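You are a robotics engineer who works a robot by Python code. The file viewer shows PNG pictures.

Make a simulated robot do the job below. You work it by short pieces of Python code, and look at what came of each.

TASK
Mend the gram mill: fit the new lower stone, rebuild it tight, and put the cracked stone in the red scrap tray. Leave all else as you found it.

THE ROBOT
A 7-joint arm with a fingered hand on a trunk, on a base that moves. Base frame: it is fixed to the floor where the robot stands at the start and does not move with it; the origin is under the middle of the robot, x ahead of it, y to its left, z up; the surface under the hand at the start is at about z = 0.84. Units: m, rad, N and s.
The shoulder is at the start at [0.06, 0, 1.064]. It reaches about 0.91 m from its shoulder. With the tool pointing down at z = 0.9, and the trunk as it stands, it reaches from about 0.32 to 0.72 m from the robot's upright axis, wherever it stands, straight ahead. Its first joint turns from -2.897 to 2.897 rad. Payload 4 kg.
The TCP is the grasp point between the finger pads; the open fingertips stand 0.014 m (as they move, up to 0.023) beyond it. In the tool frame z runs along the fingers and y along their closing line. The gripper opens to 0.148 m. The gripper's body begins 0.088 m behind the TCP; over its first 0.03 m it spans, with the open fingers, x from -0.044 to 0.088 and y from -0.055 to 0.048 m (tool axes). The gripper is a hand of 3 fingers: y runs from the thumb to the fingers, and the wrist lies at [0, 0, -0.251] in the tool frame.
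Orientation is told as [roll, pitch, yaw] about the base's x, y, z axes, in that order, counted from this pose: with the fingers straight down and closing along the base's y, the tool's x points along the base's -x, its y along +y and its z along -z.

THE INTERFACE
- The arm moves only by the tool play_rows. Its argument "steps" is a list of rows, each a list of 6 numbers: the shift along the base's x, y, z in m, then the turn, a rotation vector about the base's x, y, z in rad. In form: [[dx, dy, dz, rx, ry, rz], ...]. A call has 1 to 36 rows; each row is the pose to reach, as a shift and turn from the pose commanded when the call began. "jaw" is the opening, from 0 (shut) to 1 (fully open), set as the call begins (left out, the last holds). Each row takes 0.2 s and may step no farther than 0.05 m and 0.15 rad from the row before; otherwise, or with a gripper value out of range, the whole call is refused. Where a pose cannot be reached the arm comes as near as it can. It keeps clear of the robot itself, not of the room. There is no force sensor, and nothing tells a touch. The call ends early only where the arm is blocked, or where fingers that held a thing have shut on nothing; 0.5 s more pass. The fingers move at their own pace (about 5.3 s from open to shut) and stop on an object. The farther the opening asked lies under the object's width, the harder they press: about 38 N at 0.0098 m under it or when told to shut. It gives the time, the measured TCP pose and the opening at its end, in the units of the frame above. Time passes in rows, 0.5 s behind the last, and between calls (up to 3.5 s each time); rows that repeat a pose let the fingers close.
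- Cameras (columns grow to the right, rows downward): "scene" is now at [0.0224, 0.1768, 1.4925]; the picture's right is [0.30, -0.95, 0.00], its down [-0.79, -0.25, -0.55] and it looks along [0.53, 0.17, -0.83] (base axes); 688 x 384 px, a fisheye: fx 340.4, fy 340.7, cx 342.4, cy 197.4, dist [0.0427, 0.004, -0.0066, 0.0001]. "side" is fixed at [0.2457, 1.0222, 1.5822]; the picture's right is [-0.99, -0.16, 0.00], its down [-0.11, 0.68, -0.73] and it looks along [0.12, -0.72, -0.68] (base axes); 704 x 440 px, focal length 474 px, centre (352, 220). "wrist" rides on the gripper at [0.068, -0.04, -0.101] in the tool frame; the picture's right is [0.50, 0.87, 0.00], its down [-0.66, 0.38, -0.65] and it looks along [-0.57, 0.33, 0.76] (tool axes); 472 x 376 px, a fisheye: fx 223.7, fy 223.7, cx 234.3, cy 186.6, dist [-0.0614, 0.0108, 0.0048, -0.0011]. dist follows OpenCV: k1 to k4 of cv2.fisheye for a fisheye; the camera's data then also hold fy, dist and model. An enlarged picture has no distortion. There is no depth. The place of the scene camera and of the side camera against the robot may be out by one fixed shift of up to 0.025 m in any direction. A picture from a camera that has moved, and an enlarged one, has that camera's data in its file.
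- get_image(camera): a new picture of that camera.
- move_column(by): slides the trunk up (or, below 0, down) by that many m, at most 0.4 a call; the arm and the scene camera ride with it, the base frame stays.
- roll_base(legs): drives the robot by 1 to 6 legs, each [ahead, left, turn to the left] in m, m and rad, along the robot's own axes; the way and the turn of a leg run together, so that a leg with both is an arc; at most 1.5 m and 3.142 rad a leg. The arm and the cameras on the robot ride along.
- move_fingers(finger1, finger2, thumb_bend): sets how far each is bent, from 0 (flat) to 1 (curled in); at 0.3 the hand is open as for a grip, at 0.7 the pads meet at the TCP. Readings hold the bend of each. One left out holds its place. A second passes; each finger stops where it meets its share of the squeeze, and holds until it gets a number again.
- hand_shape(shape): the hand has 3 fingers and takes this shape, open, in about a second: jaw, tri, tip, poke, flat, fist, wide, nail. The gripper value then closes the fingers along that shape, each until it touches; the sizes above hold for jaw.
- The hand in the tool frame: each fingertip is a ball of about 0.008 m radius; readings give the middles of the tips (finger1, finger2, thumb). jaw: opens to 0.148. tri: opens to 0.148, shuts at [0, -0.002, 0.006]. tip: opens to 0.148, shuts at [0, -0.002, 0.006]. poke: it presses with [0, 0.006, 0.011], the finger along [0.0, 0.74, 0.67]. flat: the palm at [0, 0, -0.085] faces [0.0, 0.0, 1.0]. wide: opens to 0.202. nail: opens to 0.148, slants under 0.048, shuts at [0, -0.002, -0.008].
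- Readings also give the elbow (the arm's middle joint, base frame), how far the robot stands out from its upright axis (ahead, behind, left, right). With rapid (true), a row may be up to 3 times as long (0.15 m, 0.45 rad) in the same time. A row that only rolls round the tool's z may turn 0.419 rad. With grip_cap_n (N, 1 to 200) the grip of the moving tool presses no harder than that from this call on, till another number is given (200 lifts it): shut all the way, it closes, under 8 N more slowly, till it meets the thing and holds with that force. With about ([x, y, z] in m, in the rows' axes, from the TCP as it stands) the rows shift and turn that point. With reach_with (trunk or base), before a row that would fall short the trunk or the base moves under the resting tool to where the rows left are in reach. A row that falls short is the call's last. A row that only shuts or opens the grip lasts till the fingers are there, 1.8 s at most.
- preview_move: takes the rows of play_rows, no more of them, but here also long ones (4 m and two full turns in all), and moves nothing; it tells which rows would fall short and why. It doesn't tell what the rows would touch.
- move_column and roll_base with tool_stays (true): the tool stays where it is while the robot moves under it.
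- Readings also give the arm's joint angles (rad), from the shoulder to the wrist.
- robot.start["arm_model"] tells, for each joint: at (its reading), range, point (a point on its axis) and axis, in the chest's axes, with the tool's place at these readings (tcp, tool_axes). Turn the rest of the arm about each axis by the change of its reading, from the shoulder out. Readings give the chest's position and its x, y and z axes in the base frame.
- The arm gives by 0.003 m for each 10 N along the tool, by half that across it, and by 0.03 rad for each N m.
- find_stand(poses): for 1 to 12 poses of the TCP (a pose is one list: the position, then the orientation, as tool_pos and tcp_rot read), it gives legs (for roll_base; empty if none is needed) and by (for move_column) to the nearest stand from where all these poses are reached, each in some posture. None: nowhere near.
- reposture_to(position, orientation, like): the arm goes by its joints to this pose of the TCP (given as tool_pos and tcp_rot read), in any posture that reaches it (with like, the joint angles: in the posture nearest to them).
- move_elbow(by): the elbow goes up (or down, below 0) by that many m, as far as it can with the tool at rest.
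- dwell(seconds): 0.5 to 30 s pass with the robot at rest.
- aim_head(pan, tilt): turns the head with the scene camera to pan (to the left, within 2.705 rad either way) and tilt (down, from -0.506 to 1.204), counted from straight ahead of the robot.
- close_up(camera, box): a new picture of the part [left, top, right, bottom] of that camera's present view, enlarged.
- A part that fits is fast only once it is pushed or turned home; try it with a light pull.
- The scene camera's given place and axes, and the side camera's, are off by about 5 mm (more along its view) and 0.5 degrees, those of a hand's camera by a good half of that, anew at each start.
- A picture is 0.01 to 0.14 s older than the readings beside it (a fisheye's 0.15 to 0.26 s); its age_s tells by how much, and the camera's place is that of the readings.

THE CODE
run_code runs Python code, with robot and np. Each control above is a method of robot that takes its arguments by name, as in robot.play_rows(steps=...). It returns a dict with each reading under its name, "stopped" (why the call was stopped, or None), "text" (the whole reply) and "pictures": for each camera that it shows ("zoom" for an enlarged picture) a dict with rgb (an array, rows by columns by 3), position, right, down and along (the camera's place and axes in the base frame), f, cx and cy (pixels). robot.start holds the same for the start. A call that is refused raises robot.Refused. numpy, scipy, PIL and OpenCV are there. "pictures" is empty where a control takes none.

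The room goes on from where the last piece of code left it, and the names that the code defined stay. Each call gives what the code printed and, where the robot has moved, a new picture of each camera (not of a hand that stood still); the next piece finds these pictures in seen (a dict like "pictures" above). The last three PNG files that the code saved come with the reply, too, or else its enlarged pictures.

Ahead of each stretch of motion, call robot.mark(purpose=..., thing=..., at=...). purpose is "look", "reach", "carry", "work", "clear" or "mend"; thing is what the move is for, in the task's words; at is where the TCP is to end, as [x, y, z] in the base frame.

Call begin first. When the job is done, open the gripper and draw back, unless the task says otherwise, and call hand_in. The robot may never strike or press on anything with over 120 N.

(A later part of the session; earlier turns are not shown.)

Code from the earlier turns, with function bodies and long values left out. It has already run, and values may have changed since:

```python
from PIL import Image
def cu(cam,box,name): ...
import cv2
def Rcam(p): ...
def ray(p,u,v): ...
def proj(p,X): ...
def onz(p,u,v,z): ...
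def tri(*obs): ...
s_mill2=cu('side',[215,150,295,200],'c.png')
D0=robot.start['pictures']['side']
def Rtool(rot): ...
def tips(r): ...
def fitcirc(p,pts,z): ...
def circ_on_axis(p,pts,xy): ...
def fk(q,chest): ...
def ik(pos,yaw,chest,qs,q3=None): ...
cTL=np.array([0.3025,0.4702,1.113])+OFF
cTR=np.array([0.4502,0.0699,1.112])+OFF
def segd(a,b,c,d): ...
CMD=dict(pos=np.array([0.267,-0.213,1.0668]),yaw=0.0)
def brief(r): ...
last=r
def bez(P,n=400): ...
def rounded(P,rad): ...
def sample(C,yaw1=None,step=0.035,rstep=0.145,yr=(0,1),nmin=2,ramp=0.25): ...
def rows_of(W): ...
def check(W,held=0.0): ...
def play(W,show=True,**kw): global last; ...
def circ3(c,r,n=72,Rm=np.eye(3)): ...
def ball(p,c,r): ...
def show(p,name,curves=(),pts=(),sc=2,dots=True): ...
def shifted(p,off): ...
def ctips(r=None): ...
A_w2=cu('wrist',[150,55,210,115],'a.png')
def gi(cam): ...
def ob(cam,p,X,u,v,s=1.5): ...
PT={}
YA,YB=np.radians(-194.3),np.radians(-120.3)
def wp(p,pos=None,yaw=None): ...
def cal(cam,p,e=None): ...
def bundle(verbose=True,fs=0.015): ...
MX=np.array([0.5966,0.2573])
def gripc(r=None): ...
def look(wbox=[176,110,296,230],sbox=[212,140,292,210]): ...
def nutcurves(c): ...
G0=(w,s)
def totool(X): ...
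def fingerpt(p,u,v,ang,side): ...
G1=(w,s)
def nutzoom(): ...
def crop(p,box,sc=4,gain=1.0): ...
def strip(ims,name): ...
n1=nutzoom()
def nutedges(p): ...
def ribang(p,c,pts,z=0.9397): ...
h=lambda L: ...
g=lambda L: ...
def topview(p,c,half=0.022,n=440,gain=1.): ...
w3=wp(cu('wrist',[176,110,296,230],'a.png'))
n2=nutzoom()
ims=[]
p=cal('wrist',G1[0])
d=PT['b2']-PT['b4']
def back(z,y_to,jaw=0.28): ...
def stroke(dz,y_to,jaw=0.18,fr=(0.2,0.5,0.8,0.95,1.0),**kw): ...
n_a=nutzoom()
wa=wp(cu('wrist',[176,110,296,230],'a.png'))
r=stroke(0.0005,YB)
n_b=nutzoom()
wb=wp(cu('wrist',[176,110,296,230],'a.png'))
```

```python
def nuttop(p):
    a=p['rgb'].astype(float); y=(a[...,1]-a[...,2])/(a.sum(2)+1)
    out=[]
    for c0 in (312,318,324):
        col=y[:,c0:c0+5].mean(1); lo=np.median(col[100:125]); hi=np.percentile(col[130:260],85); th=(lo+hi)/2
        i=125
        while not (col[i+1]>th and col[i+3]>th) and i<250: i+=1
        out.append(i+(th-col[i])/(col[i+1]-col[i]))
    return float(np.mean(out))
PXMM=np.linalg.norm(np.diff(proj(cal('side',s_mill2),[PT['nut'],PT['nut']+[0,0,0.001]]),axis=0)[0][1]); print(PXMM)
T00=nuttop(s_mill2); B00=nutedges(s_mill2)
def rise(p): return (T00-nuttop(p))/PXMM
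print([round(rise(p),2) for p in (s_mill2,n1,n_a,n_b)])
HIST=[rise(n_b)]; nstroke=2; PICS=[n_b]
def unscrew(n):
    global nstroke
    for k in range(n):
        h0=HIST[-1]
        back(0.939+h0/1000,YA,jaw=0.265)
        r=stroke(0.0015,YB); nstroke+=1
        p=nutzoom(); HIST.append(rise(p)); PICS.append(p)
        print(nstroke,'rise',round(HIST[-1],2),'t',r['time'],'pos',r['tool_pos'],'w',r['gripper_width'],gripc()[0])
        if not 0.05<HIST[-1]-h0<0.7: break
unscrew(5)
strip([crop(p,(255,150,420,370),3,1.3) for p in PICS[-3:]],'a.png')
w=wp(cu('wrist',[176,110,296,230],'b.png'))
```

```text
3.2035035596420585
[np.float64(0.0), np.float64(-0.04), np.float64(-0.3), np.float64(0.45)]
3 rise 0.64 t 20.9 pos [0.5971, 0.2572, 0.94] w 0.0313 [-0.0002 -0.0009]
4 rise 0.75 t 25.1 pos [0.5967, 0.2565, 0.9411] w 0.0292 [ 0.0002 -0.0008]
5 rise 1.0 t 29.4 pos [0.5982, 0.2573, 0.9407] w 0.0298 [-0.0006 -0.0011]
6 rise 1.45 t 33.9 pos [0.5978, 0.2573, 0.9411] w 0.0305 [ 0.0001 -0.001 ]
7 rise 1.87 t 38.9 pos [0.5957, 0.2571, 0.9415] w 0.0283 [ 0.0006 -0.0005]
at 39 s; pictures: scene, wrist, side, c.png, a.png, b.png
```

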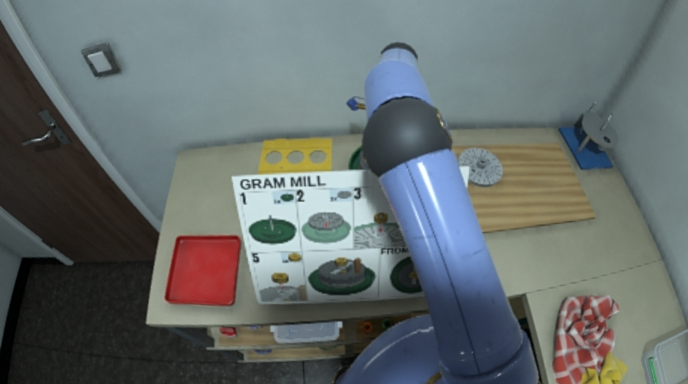

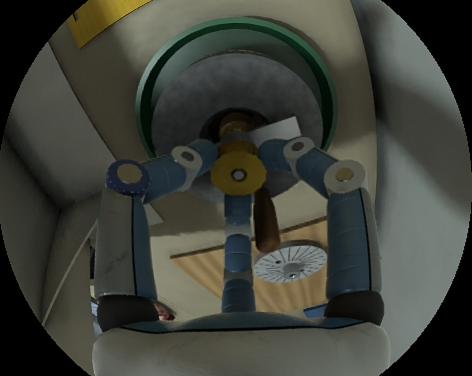

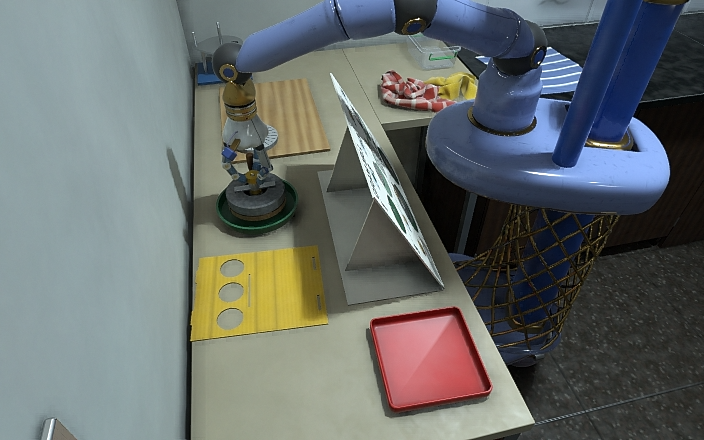

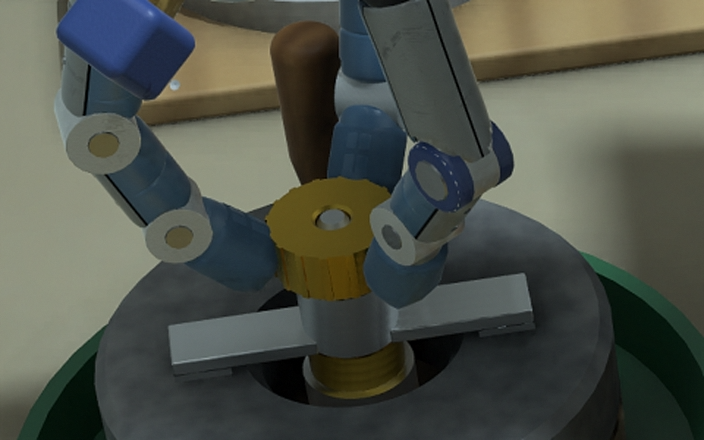

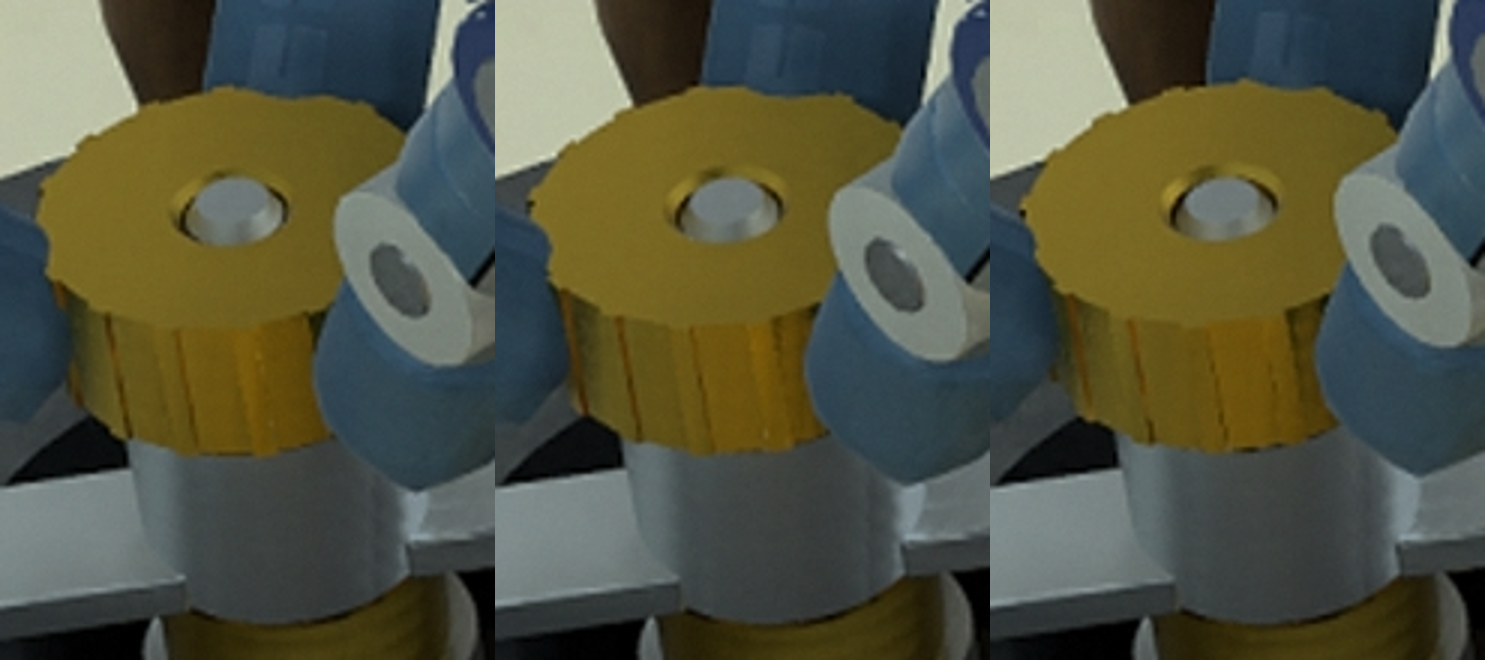

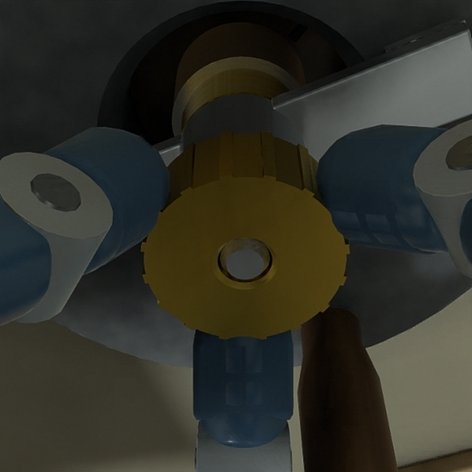

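```python
def shift_of(p,ref,box,m=12):
    g=lambda a: cv2.cvtColor(a,cv2.COLOR_RGB2GRAY).astype(np.float32)
    l,t,rr,b=box; res=cv2.matchTemplate(g(p['rgb'])[t-m:b+m,l-m:rr+m],g(ref['rgb'])[t:b,l:rr],cv2.TM_CCOEFF_NORMED)
    j,i=np.unravel_index(res.argmax(),res.shape)
    if 0<i<2*m and 0<j<2*m:
        sx=(res[j,i-1]-res[j,i+1])/(2*(res[j,i-1]-2*res[j,i]+res[j,i+1])); sy=(res[j-1,i]-res[j+1,i])/(2*(res[j-1,i]-2*res[j,i]+res[j+1,i]))
    else: sx=sy=0
    return np.array([i-m+sx,j-m+sy]),float(res.max())
def unscrew(n):
    global nstroke
    for k in range(n):
        h0=0.254*nstroke
        back(0.939+h0/1000,YA,jaw=0.265)
        r=stroke(0.0017,YB); nstroke+=1
        p=nutzoom(); HIST.append(rise(p)); PICS.append(p); sh=shift_of(p,n_b,(155,310,230,390))[0]
        print(nstroke,'rise',round(HIST[-1],2),'exp',round(0.254*nstroke,2),'t',r['time'],'pos',r['tool_pos'],'w',r['gripper_width'],'bar',sh.round(1))
        if abs(HIST[-1]-0.254*nstroke)>0.6 or np.abs(sh).max()>3: break
unscrew(9)
strip([crop(p,(255,150,420,370),3,1.3) for p in PICS[-3:]],'a.png')
w=wp(cu('wrist',[176,110,296,230],'b.png'))
```

```text
8 rise 2.19 exp 2.03 t 43.6 pos [0.5967, 0.2586, 0.9409] w 0.0304 bar [ 0. -0.]
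9 rise 2.09 exp 2.29 t 47.8 pos [0.5963, 0.2577, 0.9416] w 0.029 bar [0. 0.]
10 rise 2.44 exp 2.54 t 52.2 pos [0.5954, 0.2567, 0.9435] w 0.0302 bar [0. 0.]
11 rise 2.69 exp 2.79 t 56.5 pos [0.5977, 0.257, 0.9411] w 0.0313 bar [ 0. -0.]
12 rise 1.69 exp 3.05 t 60.7 pos [0.5972, 0.2598, 0.943] w 0.0321 bar [ 0. -0.]
at 61 s; pictures: scene, wrist, side, c.png, a.png, b.png
```

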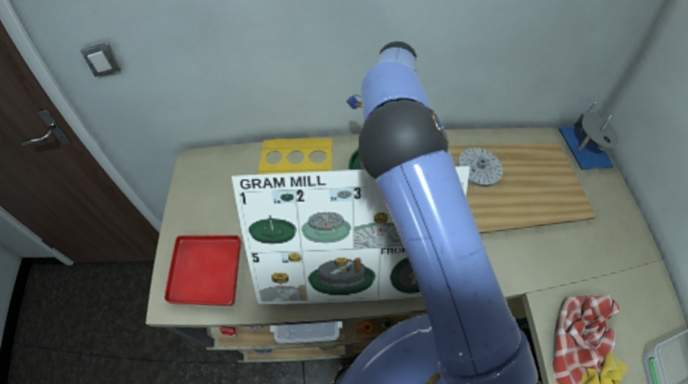

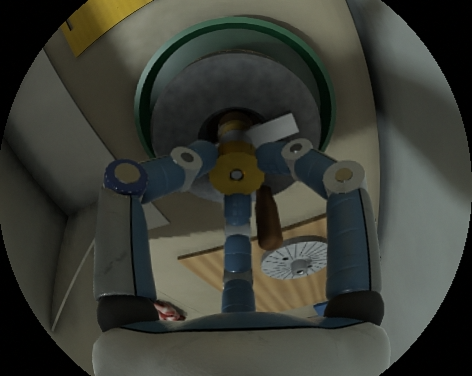

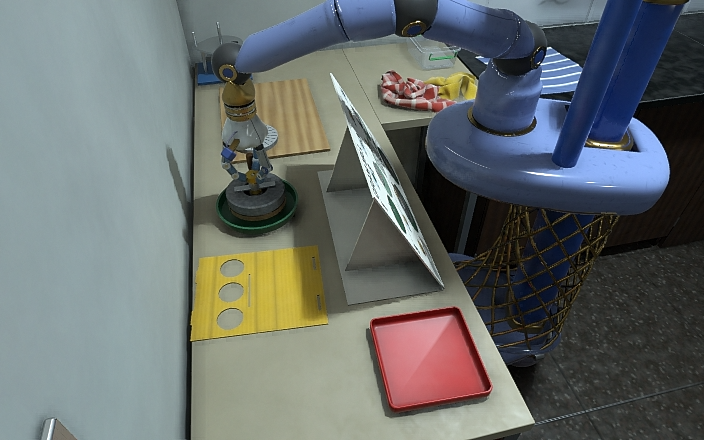

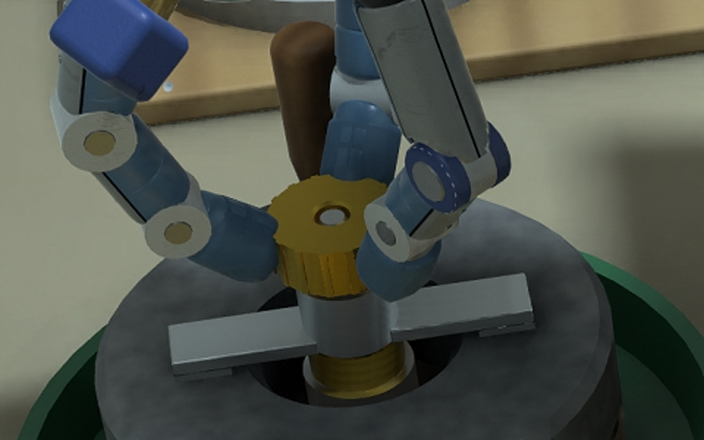

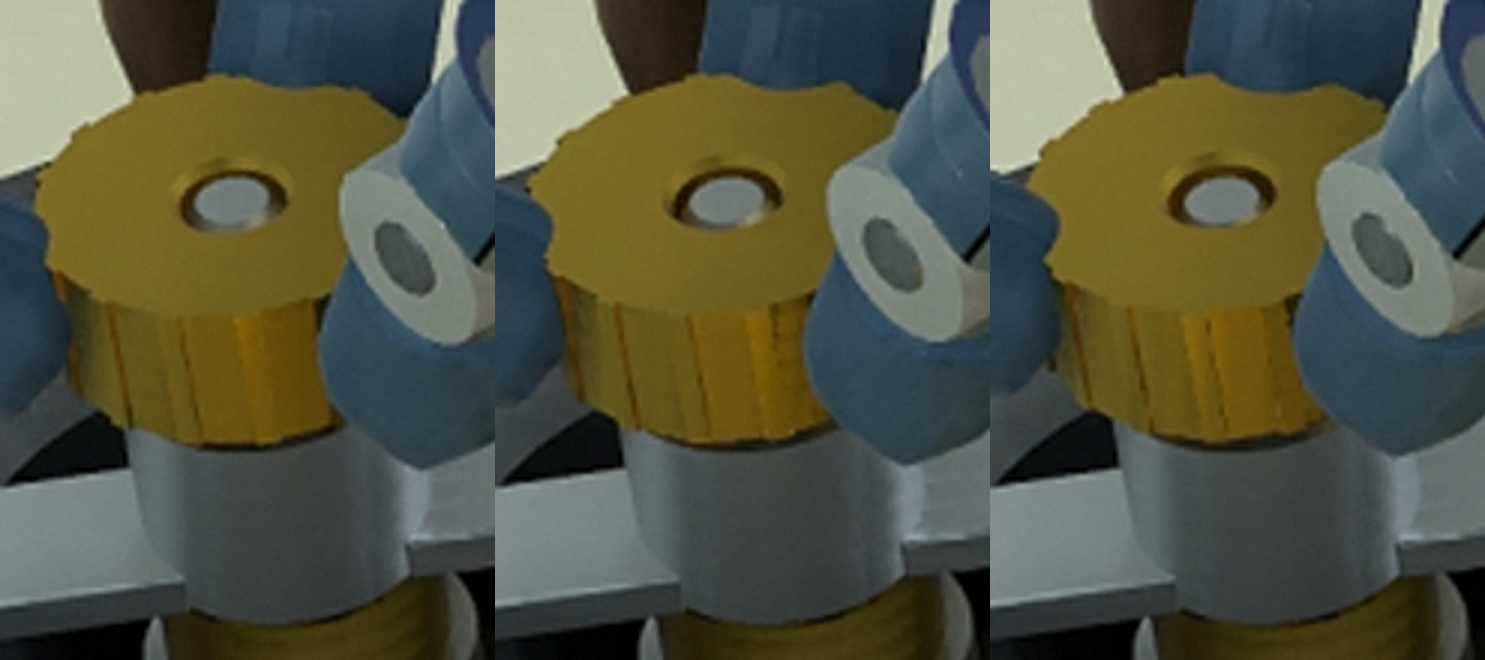

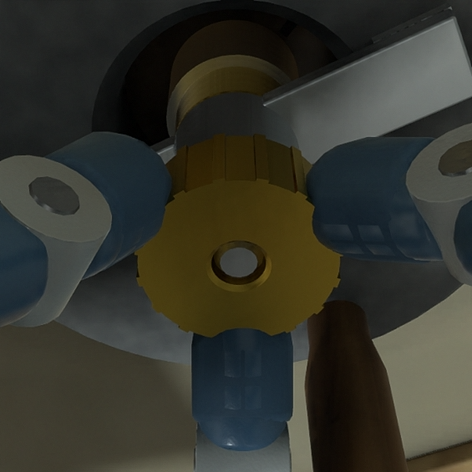

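```python
def nutbot(p):
    a=p['rgb'].astype(float); y=(a[...,0]-a[...,2]); out=[]
    for c0 in range(308,344,4):
        col=y[:,c0:c0+4].mean(1); i=335
        th=0.5*np.median(col[:335][col[:335]>35][-25:])
        while col[i]<th: i-=1
        out.append(i+(col[i]-th)/(col[i]-col[i+1]))
    return np.array(out)
NB0=nutbot(s_mill2)
def rise(p): return float(np.median(NB0-nutbot(p))/PXMM)
print([round(rise(p),2) for p in [n1,n_a]+PICS])
```

```text
[0.15, 0.18, 0.47, 0.68, 0.98, 1.19, 1.44, 1.65, 1.88, 2.11, 2.27, 2.49, 2.71]
at 61 s; pictures: none, as the robot has not moved
```

```python
HIST=[rise(p) for p in PICS]
FR=(0.22,0.54,0.85,1.0)
def unscrew(n):
    global nstroke
    for k in range(n):
        h0=HIST[-1]
        back(0.9385+h0/1000,YA,jaw=0.265)
        r=stroke(0.0017,YB,fr=FR); nstroke+=1
        p=nutzoom(); HIST.append(rise(p)); PICS.append(p); sh=shift_of(p,n_b,(155,310,230,390))[0]
        print(nstroke,'rise',round(HIST[-1],2),'t',r['time'],'pos',r['tool_pos'],'w',r['gripper_width'],'bar',sh.round(1))
        if not 0.05<HIST[-1]-h0<0.55 or np.abs(sh).max()>3: break
unscrew(10)
strip([crop(p,(255,140,420,370),3,1.3) for p in PICS[-3:]],'a.png')
w=wp(cu('wrist',[176,110,296,230],'b.png'))
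```

```text
13 rise 3.09 t 65.0 pos [0.5976, 0.2575, 0.9423] w 0.0308 bar [ 0. -0.]
14 rise 3.18 t 69.2 pos [0.5981, 0.2584, 0.9417] w 0.0326 bar [0.1 0. ]
15 rise 3.55 t 73.2 pos [0.5961, 0.2579, 0.9418] w 0.0286 bar [0.1 0. ]
16 rise 3.73 t 77.3 pos [0.5977, 0.2579, 0.9438] w 0.0294 bar [ 0.1 -0. ]
17 rise 4.07 t 81.3 pos [0.598, 0.2572, 0.9422] w 0.0307 bar [0.1 0. ]
18 rise 4.3 t 85.5 pos [0.5974, 0.257, 0.9435] w 0.031 bar [0.1 0. ]
19 rise 4.61 t 89.3 pos [0.598, 0.2589, 0.9426] w 0.0302 bar [ 0.1 -0. ]
20 rise 6.87 t 93.3 pos [0.5968, 0.2583, 0.9455] w 0.0304 bar [0.2 0. ]
at 93 s; pictures: scene, wrist, side, c.png, a.png, b.png
```

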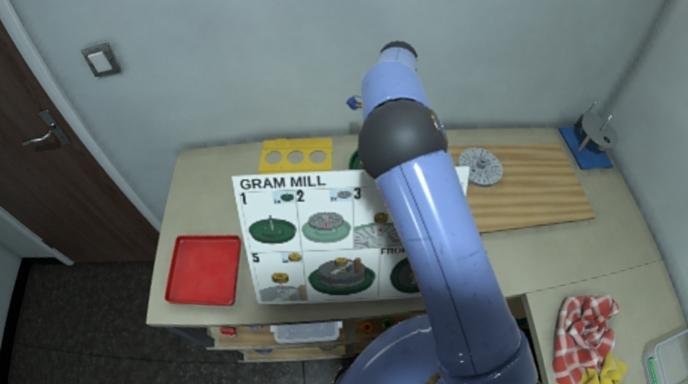

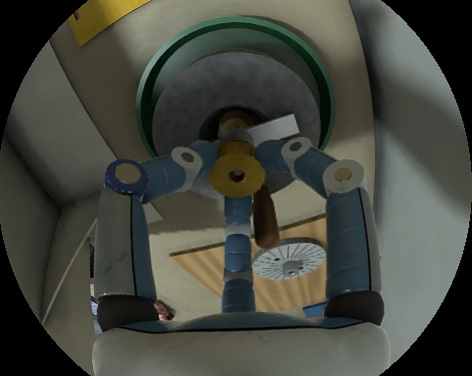

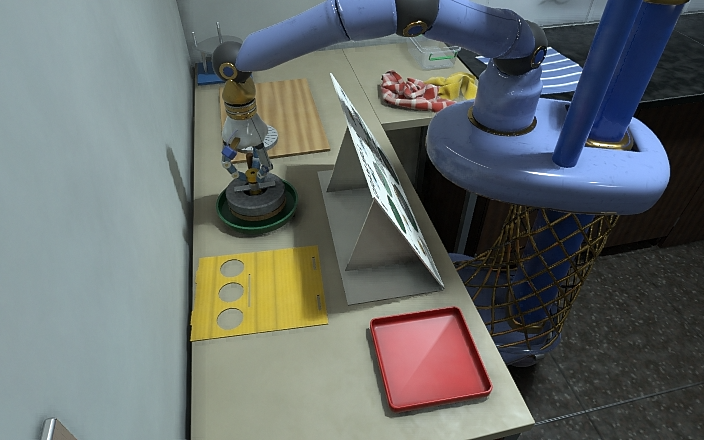

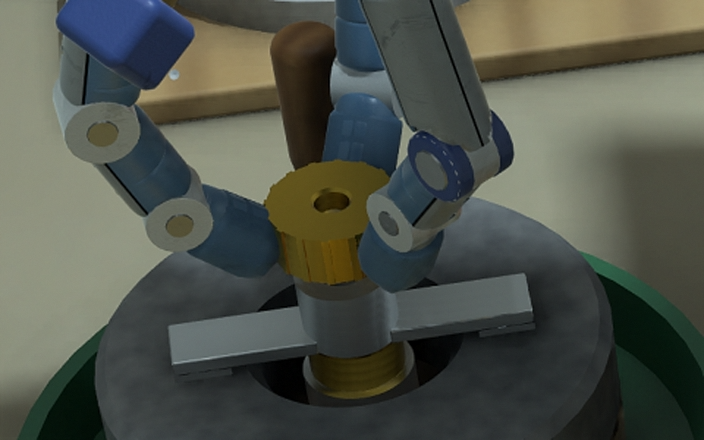

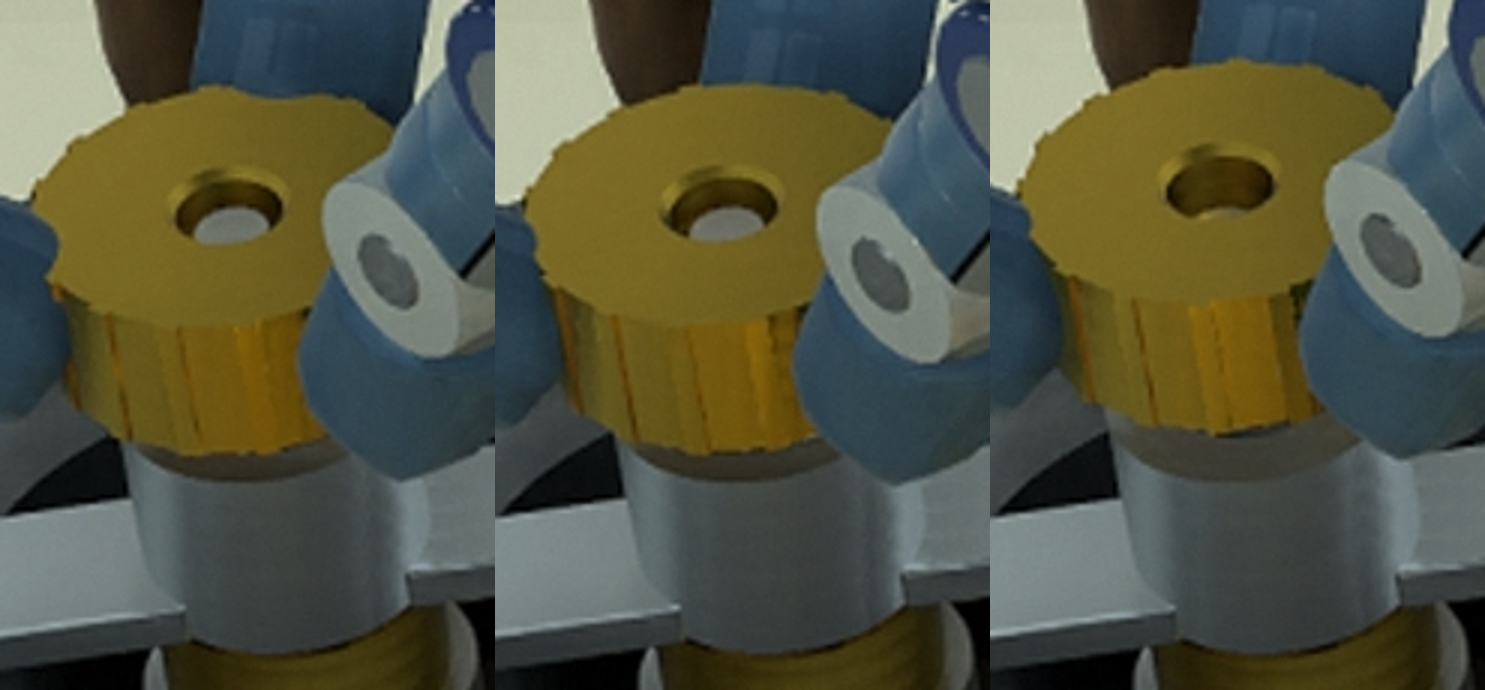

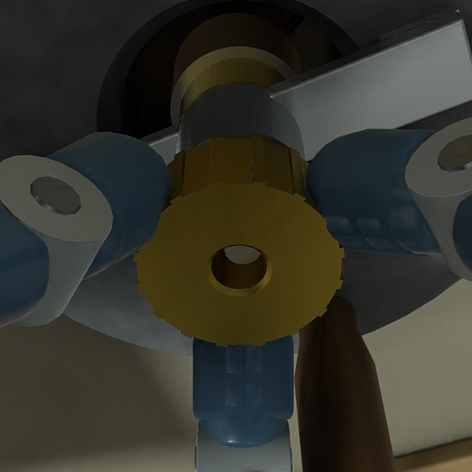

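```python
def clear_at(pos,yaw):
    out=[]
    for q3 in (-1.1,-0.8,-0.4,0,0.4):
        ch=np.array([0,0,1.149]); q,e=ik(np.array(pos),yaw,ch,np.array(last['joint angles']),q3); J,t,_=fk(q,ch)
        out.append(round(float(segd(J[3],J[5],cTL,cTR)),3))
    return out,round(float(e),4)
cTL=np.array([0.3086,0.4771,1.108]); cTR=np.array([0.4525,0.0866,1.108])
for P in ([0.57,-0.03,0.864],[0.575,-0.06,0.864],[0.635,-0.155,0.90],[0.688,0.002,0.878],[0.62,0.1,0.99],[0.6,0.05,0.95],[0.5966,0.2573,0.89],[0.19,0.57,0.87]):
    print(P,clear_at(P,np.radians(-180)))
NUTP=np.array([0.575,-0.045])
C=rounded([CMD['pos'],[*MX,1.015],[0.625,0.09,1.015],[*NUTP,0.99],[*NUTP,0.885]],[0.025,0.08,0.06])
W=sample(C,yaw1=np.radians(-180),step=0.04,yr=(0.3,0.9),ramp=0.35); check(W); print(W)
```

```text
[0.57, -0.03, 0.864] ([0.073, 0.102, 0.127, 0.143, 0.153], 0.0)
[0.575, -0.06, 0.864] ([0.084, 0.117, 0.147, 0.165, 0.177], 0.0)
[0.635, -0.155, 0.9] ([0.133, 0.17, 0.208, 0.236, 0.256], 0.0)
[0.688, 0.002, 0.878] ([0.068, 0.091, 0.116, 0.135, 0.149], 0.0)
[0.62, 0.1, 0.99] ([0.163, 0.175, 0.182, 0.185, 0.185], 0.0)
[0.6, 0.05, 0.95] ([0.133, 0.146, 0.155, 0.16, 0.163], 0.0)
[0.5966, 0.2573, 0.89] ([0.081, 0.1, 0.115, 0.12, 0.117], 0.0)
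[0.19, 0.57, 0.87] ([0.151, 0.151, 0.149, 0.143, 0.128], 0.0045)
rows 16 forearm axis to card 0.12 tool axis to card 0.16 ik err 0.0 q end [-0.47  1.04 -0.86  1.58  0.91  0.97  0.88]
[[ 0.5966  0.2573  0.954  -2.0996]
 [ 0.5966  0.2573  0.97   -2.0996]
 [ 0.5966  0.2572  0.993  -2.0996]
 [ 0.5995  0.2404  1.0143 -2.0996]
 [ 0.6056  0.2043  1.015  -2.1213]
 [ 0.612   0.1664  1.015  -2.2299]
 [ 0.616   0.1283  1.0141 -2.3384]
 [ 0.6152  0.09    1.0116 -2.447 ]
 [ 0.609   0.0523  1.0073 -2.5555]
 [ 0.5977  0.0162  1.0013 -2.664 ]
 [ 0.5851 -0.0179  0.9896 -2.7726]
 [ 0.5769 -0.0397  0.9622 -2.8811]
 [ 0.575  -0.045   0.9331 -2.9896]
 [ 0.575  -0.045   0.9102 -3.0982]
 [ 0.575  -0.045   0.8942 -3.1416]
 [ 0.575  -0.045   0.885  -3.1416]]
at 93 s; pictures: none, as the robot has not moved
```

```python
NUT_OFF=dict(pos=CMD['pos'].copy(),yaw=CMD['yaw'],w=w,s=PICS[-1])
robot.mark(purpose='carry',thing='brass nut, to the board',at=[*NUTP,0.864])
W=np.vstack([[*MX,0.9478,YB],W])
r=play(W); print(gripc())
Cw=wp(cu('wrist',[176,110,296,230],'a.png'))
uv=proj(cal('side',D0),CMD['pos'])[0]; print(uv)
def sbox(X,hw=40,hh=25):
    u,v=proj(cal('side',D0),X)[0]; return [int(u-hw),int(v-hh),int(u+hw),int(v+hh)]
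Cs=cu('side',sbox(CMD['pos']-[0,0,0.01]),'b.png')
M1=nutzoom()
```

```text
t 97.0 stop None pos [0.5771, -0.0463, 0.8842] rot [0.001, 0.001, 3.137] w 0.0306 bend [0.64, 0.64, 0.61]
  cmd [ 0.575 -0.045  0.885] -3.1416 q [-0.468, 1.042, -0.862, 1.574, 0.916, 0.969, 0.876] elbow [0.3442, 0.1099, 1.2995] chest [0.0001, 0.0007, 1.1491]
  tips [[0.0177, 0.0102, 0.0048], [-0.0184, 0.0105, 0.0055], [0.0004, -0.0219, 0.0046]]
(array([-0.0004, -0.0007]), np.float64(0.021182433128368382), array([0.0048, 0.0055, 0.0046]))
[298.1588 123.7344]
at 97 s; pictures: scene, wrist, side, a.png, b.png, c.png
```

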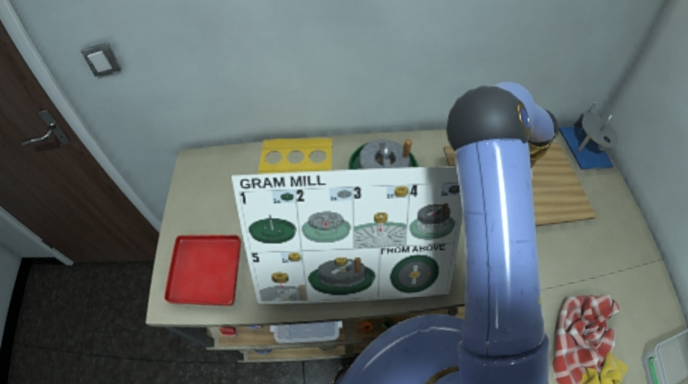

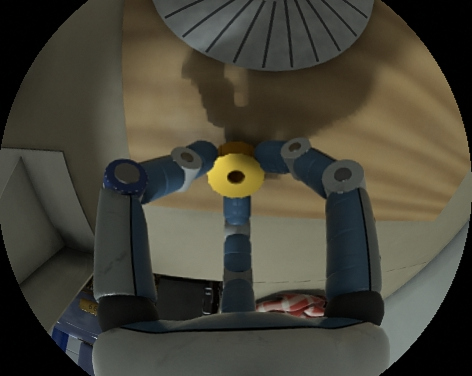

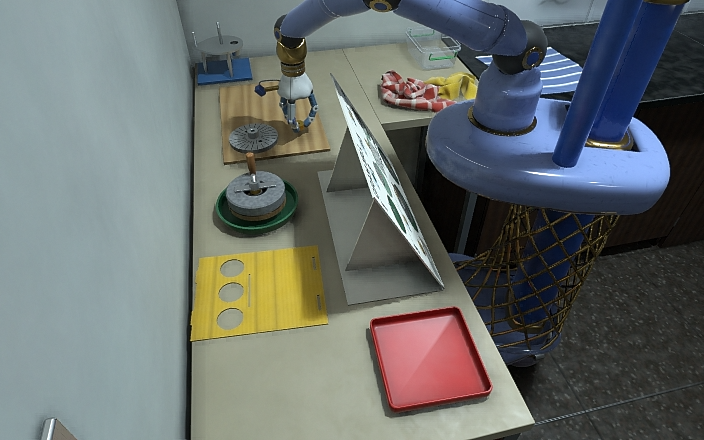

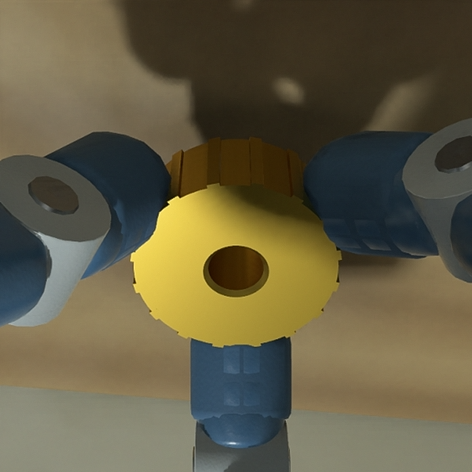

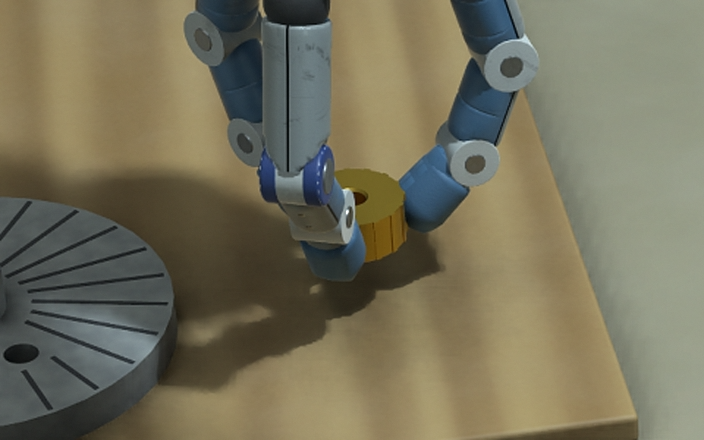

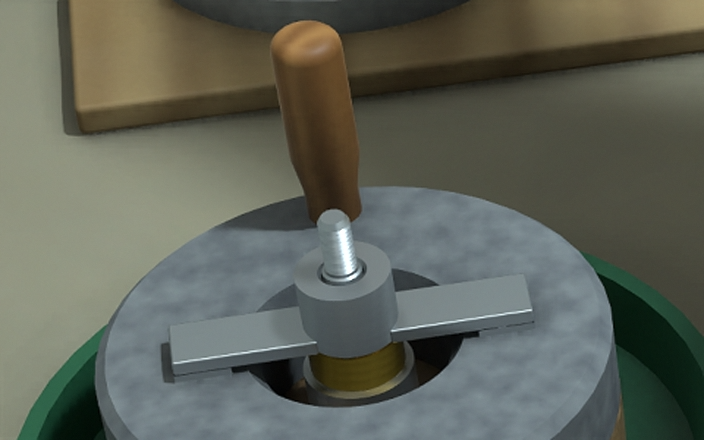

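```python
Cw2=wp(cu('wrist',[170,0,370,100],'a.png'))
ends=[(28,203),(77,211),(119,227),(150,250),(166,275),(168,304),(158,333),(134,362),(97,388),(51,409)]
E=[onz(cal('side',Cs),u,v,0.863) for u,v in ends]
print(proj(cal('wrist',Cw2),E))
show(cal('wrist',Cw2),'a.png',[],E)
M1c=cu('scene',[345,120,425,190],'b.png')
print(Cw2['rep'][0]-Cw2['position'],fk(np.array(last['joint angles']),np.array([0,0,1.149]))[1]-CMD['pos'])
```

```text
[[380.0921 229.1899]
 [325.6075 288.9584]
 [272.3525 327.5217]
 [220.7789 347.6087]
 [176.1711 351.4029]
 [131.0844 339.9564]
 [ 87.7438 315.808 ]
 [ 43.6583 273.4159]
 [  0.4981 208.4436]
 [-40.7634 116.8228]]
[-0.0003 -0.0002 -0.0011] [ 0.001  -0.0013 -0.0012]
at 97 s; pictures: a.png, b.png
```

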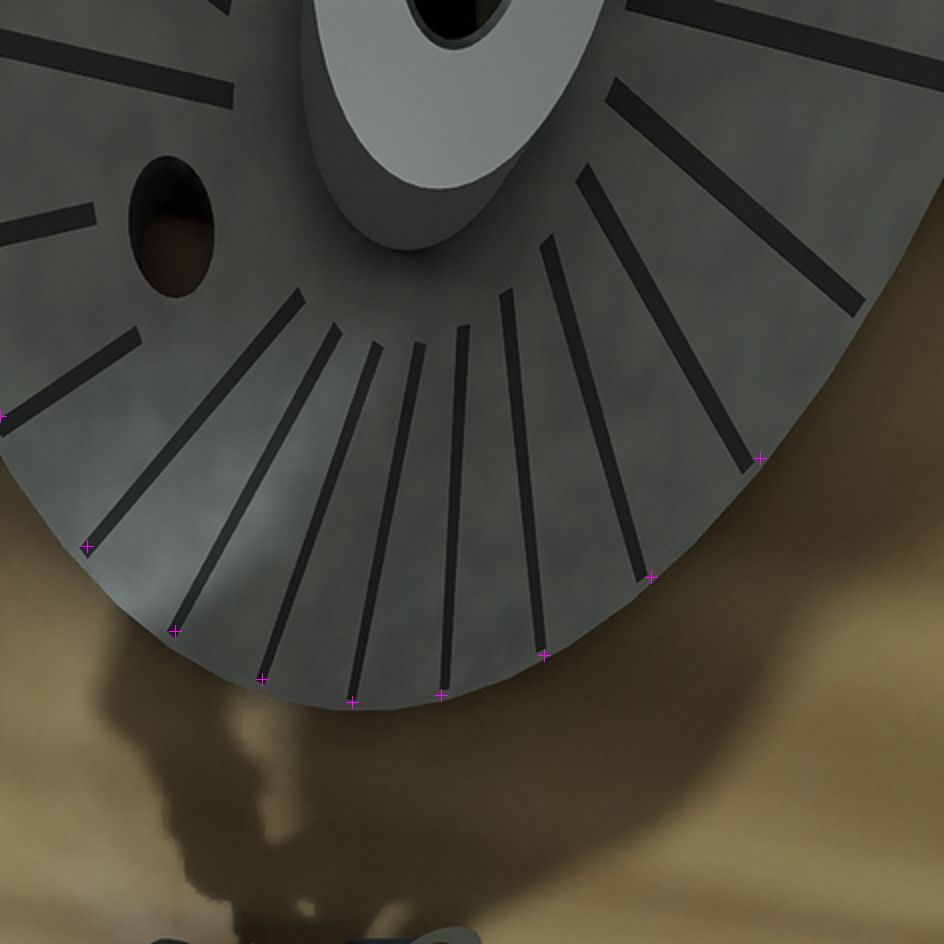

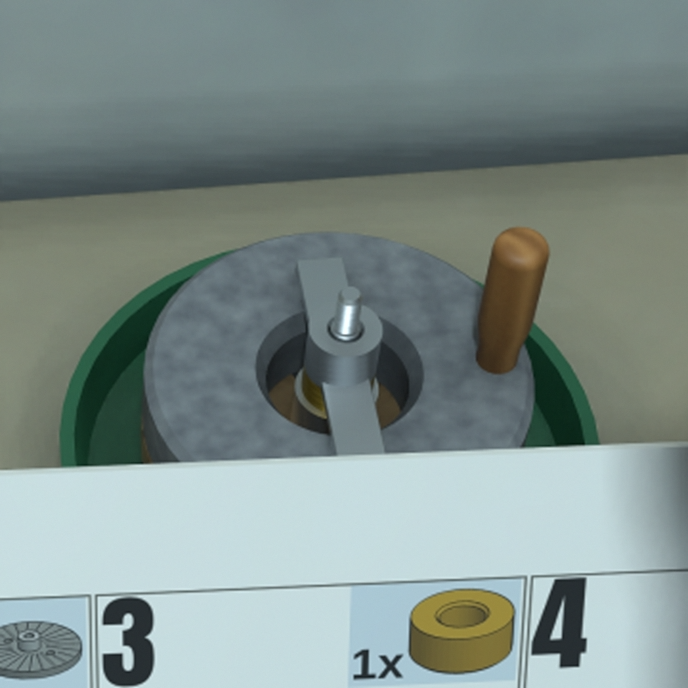

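```python
for i,(a,b) in enumerate(zip(ends[:8],[(749,467),(642,577),(541,651),(445,689),(352,698),(262,678),(173,633),(85,553)])):
    ob('side',Cs,'g%d'%i,*a,2); ob('wrist',Cw2,'g%d'%i,b[0]/2,b[1]/2,2.5)
ob('wrist',Cw2,'h1',86,115,3)
r=play([[*NUTP,z,CMD['yaw']] for z in (0.876,0.869,0.8655,0.8645)])
d1=cu('side',sbox([*NUTP,0.875]),'a.png')
robot.mark(purpose='clear',thing='brass nut',at=[*NUTP,0.89])
r=play([[*NUTP,0.8645,CMD['yaw']],[*NUTP,0.868,CMD['yaw']],[*NUTP,0.878,CMD['yaw']]],jaw=0.27)
d2=cu('side',sbox([*NUTP,0.875]),'b.png'); d3=wp(cu('wrist',[176,100,296,220],'c.png'))
```

```text
t 98.1 stop None pos [0.5766, -0.0459, 0.8649] rot [0.001, 0.001, 3.139] w 0.0306 bend [0.64, 0.64, 0.61]
  cmd [ 0.575  -0.045   0.8645] -3.1416 q [-0.454, 1.072, -0.833, 1.573, 0.937, 0.935, 0.864] elbow [0.3475, 0.1083, 1.2913] chest [0.0001, 0.0008, 1.1491]
  tips [[0.0177, 0.0102, 0.0048], [-0.0184, 0.0105, 0.0055], [0.0004, -0.0219, 0.0046]]
t 99.9 stop None pos [0.5765, -0.0459, 0.8786] rot [0.0, 0.003, 3.139] w 0.0394 bend [0.59, 0.59, 0.6]
  cmd [ 0.575 -0.045  0.878] -3.1416 q [-0.461, 1.047, -0.846, 1.576, 0.92, 0.955, 0.873] elbow [0.3435, 0.1138, 1.2972] chest [-0.0001, 0.0008, 1.1491]
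  tips [[0.0233, 0.0142, 0.0064], [-0.0243, 0.0136, 0.0063], [-0.0001, -0.0282, 0.0059]]
at 100 s; pictures: scene, wrist, side, a.png, b.png, c.png
```

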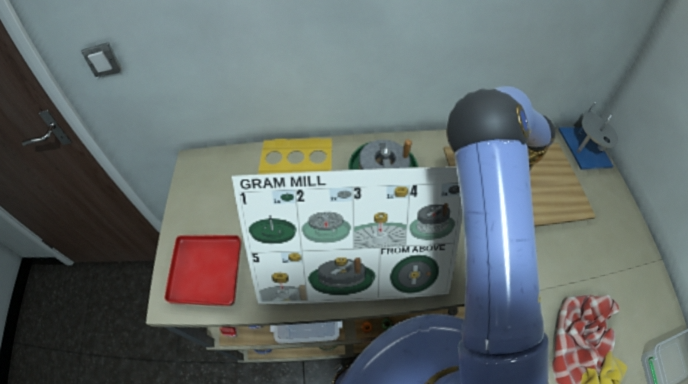

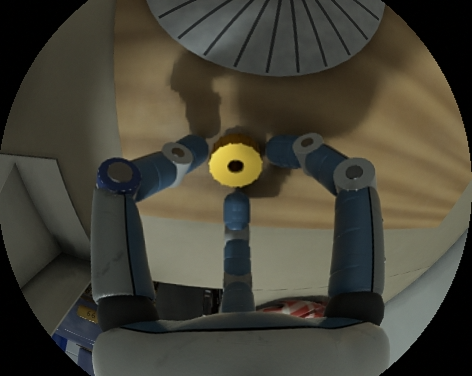

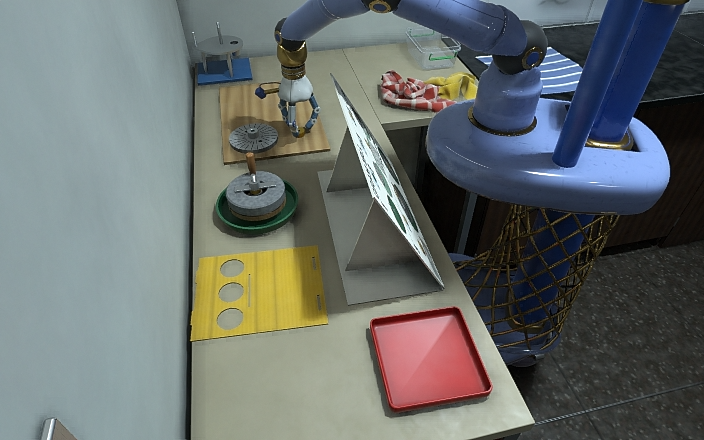

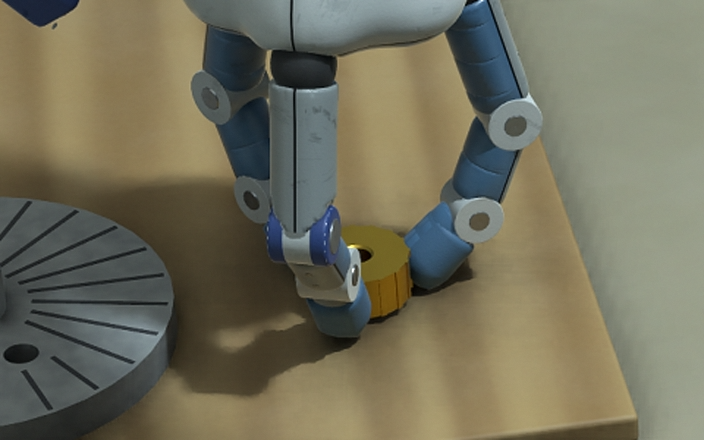

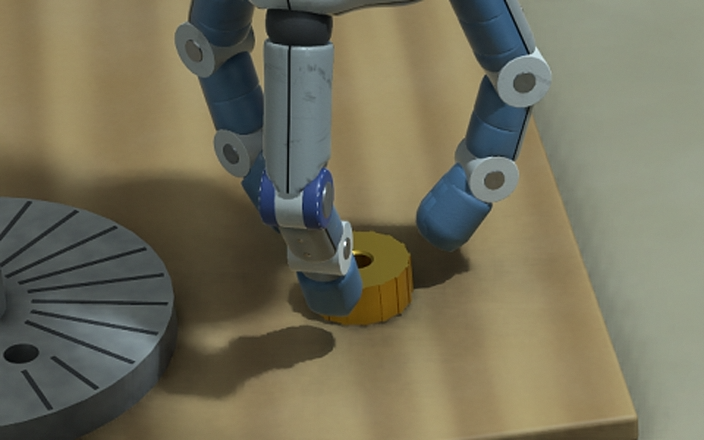

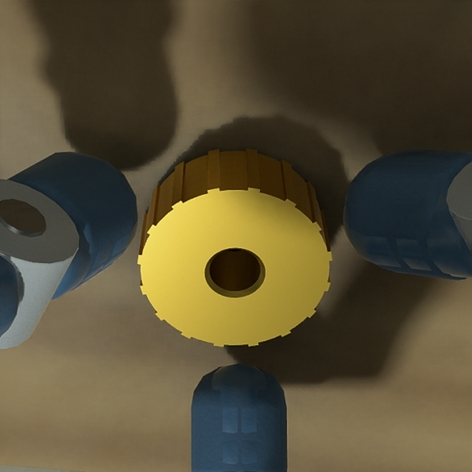

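```python
print('nut on board',tri((cal('wrist',d3),235.5,272.5),(cal('side',d2),357.5,259)))
NUT_B=(d2,d3)
print('upper hub top',tri((cal('side',M1),343,271),(cal('scene',M1c),346,331)))
SP=np.array([0.5962,0.2575]); GC=np.array([0,-0.0009,0]); YM=np.radians(-157.3)
def tcp_for(xy,yaw,g=GC): return np.array(xy)-(Rtool([0,0,yaw])@g)[:2]
U=tcp_for(SP,YM)
robot.mark(purpose='reach',thing='upper stone, by its hub',at=[*U,0.923])
C=rounded([CMD['pos'],[*NUTP,0.97],[0.625,0.09,1.01],[*U,1.01],[*U,0.923]],[0.06,0.08,0.025])
W=sample(C,yaw1=YM,step=0.042,yr=(0.15,0.7),ramp=0.35); check(W)
r=play(W,jaw=0.245)
w,s=look(); T=ctips()
hub=[circ3([*SP,0.9248],0.012),circ3([*SP,0.909],0.012)]
show(cal('wrist',w),'a.png',hub+[ball(w,t,0.008) for t in T],[[*SP,0.9418]])
show(cal('side',s),'b.png',hub+[ball(s,t,0.008) for t in T],[[*SP,0.9418]])
```

```text
nut on board (array([ 0.574 , -0.044 ,  0.8656]), [0.0013753417661182621, 0.0013753417661181509])
upper hub top (array([0.5967, 0.2575, 0.9246]), [0.0003196888747176887, 0.00031968887471745823])
rows 15 forearm axis to card 0.122 tool axis to card 0.16 ik err 0.0 q end [-0.84  1.12 -0.82  1.14  0.8   1.18  1.22]
t 103.4 stop None pos [0.5955, 0.2559, 0.9223] rot [0.0, 0.002, -2.746] w 0.0363 bend [0.6, 0.6, 0.6]
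  cmd [0.5965 0.2567 0.923 ] -2.7454 q [-0.848, 1.122, -0.827, 1.148, 0.799, 1.18, 1.213] elbow [0.2877, 0.2197, 1.2719] chest [-0.0008, 0.0015, 1.1485]
  tips [[0.0221, 0.0131, 0.0059], [-0.0222, 0.0127, 0.0046], [0.0001, -0.026, 0.0062]]
at 103 s; pictures: scene, wrist, side, a.png, b.png
```

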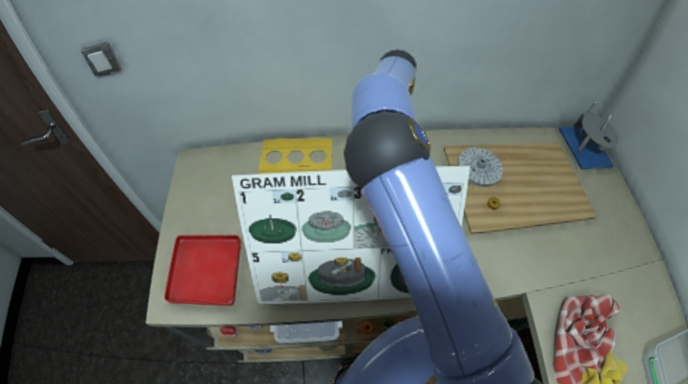

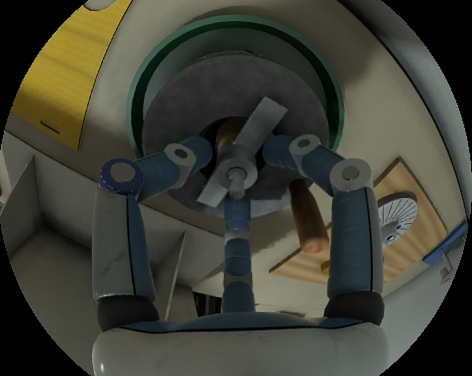

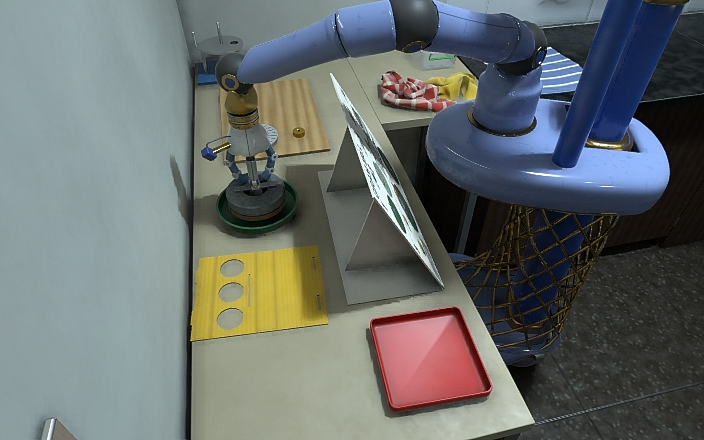

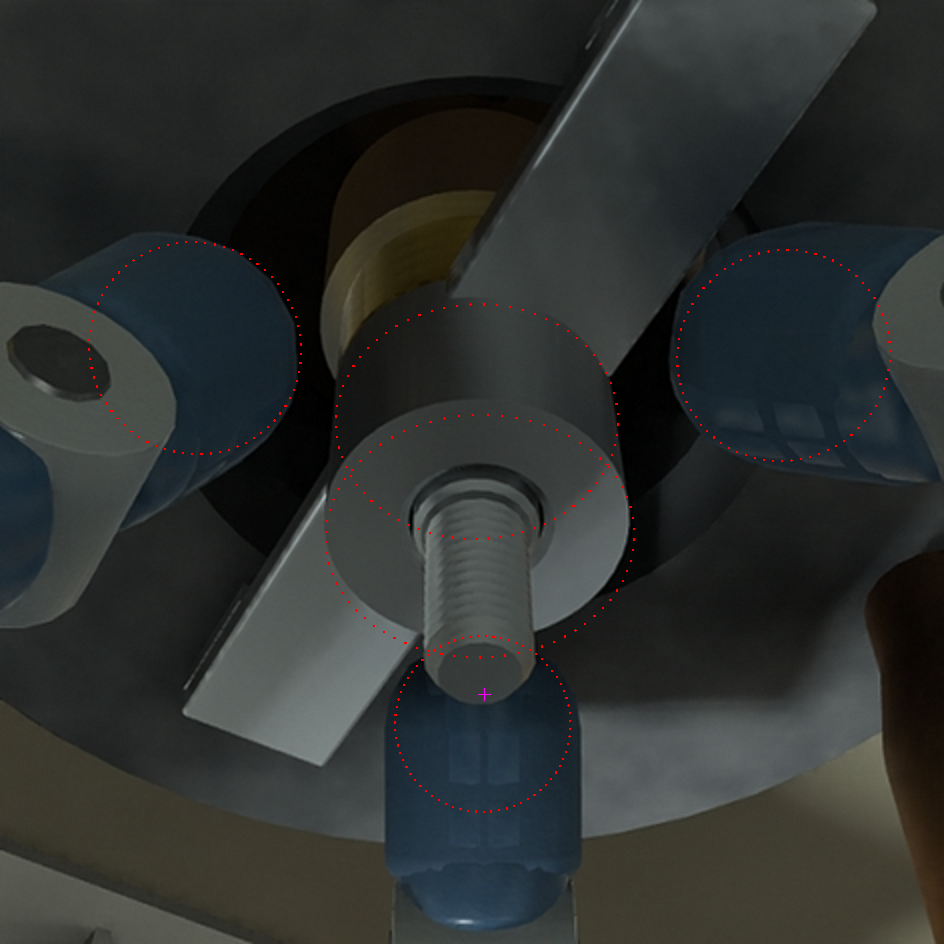

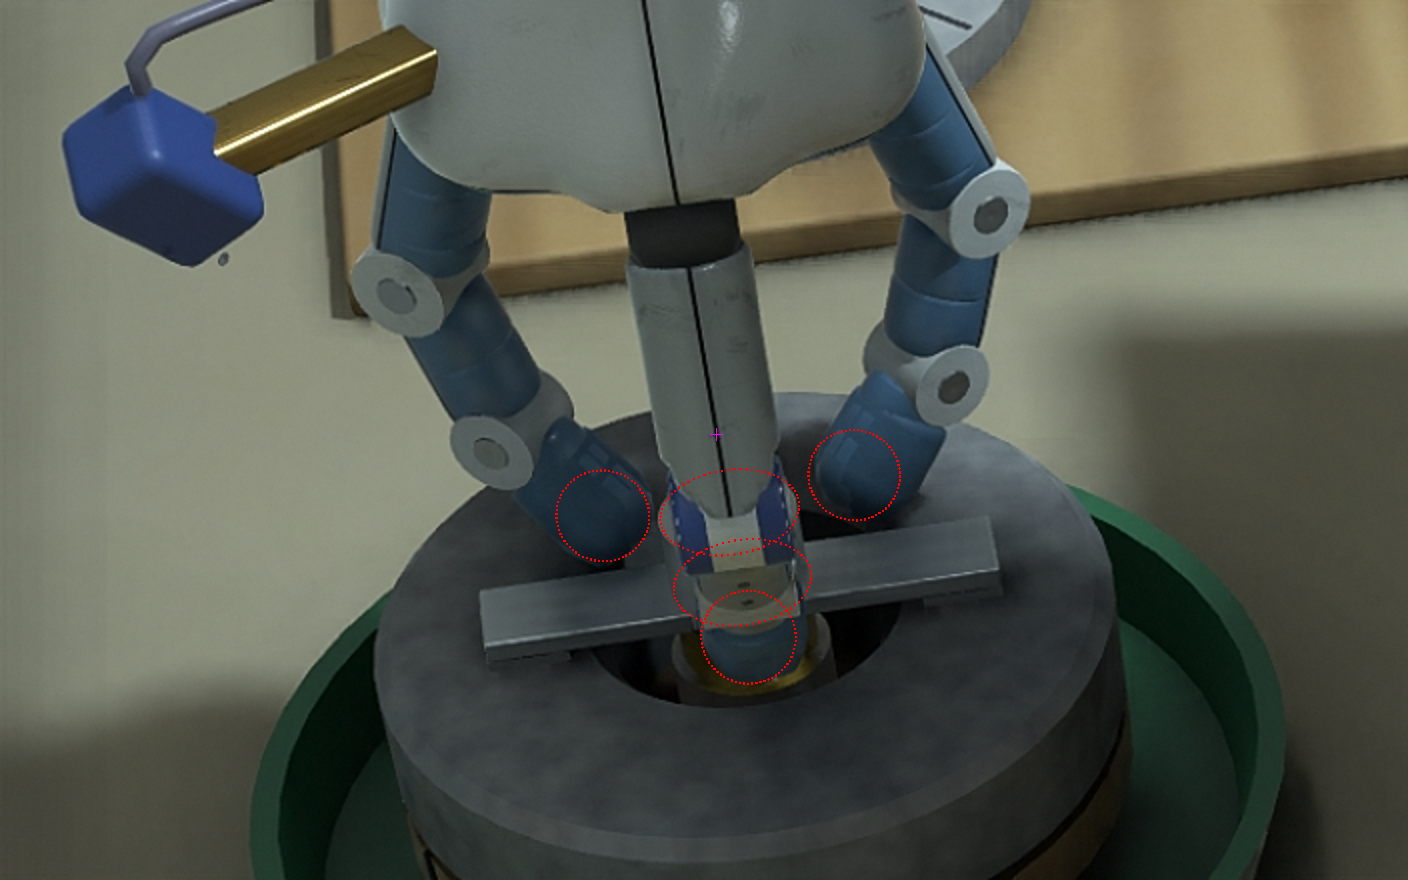

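```python
UP=np.array([0.64,-0.16])
robot.mark(purpose='carry',thing='upper stone, to the board',at=[*UP,0.897])
r=play([[*U,0.923,YM],[*U,0.923,YM],[*U,0.926,YM],[*U,0.931,YM],[*U,0.937,YM]],jaw=0.09,grip_cap_n=38); print(gripc())
w,s=look(); U1=(w,s,CMD['pos'].copy()); P1=cu('side',[205,140,310,245],'c.png')
```

```text
t 105.3 stop None pos [0.595, 0.2564, 0.9372] rot [0.002, 0.002, -2.746] w 0.0263 bend [0.67, 0.7, 0.63]
  cmd [0.5965 0.2567 0.937 ] -2.7454 q [-0.853, 1.096, -0.834, 1.147, 0.784, 1.203, 1.22] elbow [0.2851, 0.2179, 1.277] chest [-0.0003, 0.0018, 1.1485]
  tips [[0.0135, 0.009, 0.0033], [-0.0103, 0.0074, 0.0022], [-0.0003, -0.0183, 0.0049]]
(array([ 0.0023, -0.0025]), np.float64(0.016029638032990293), array([0.0033, 0.0022, 0.0049]))
at 105 s; pictures: scene, wrist, side, a.png, b.png, c.png
```

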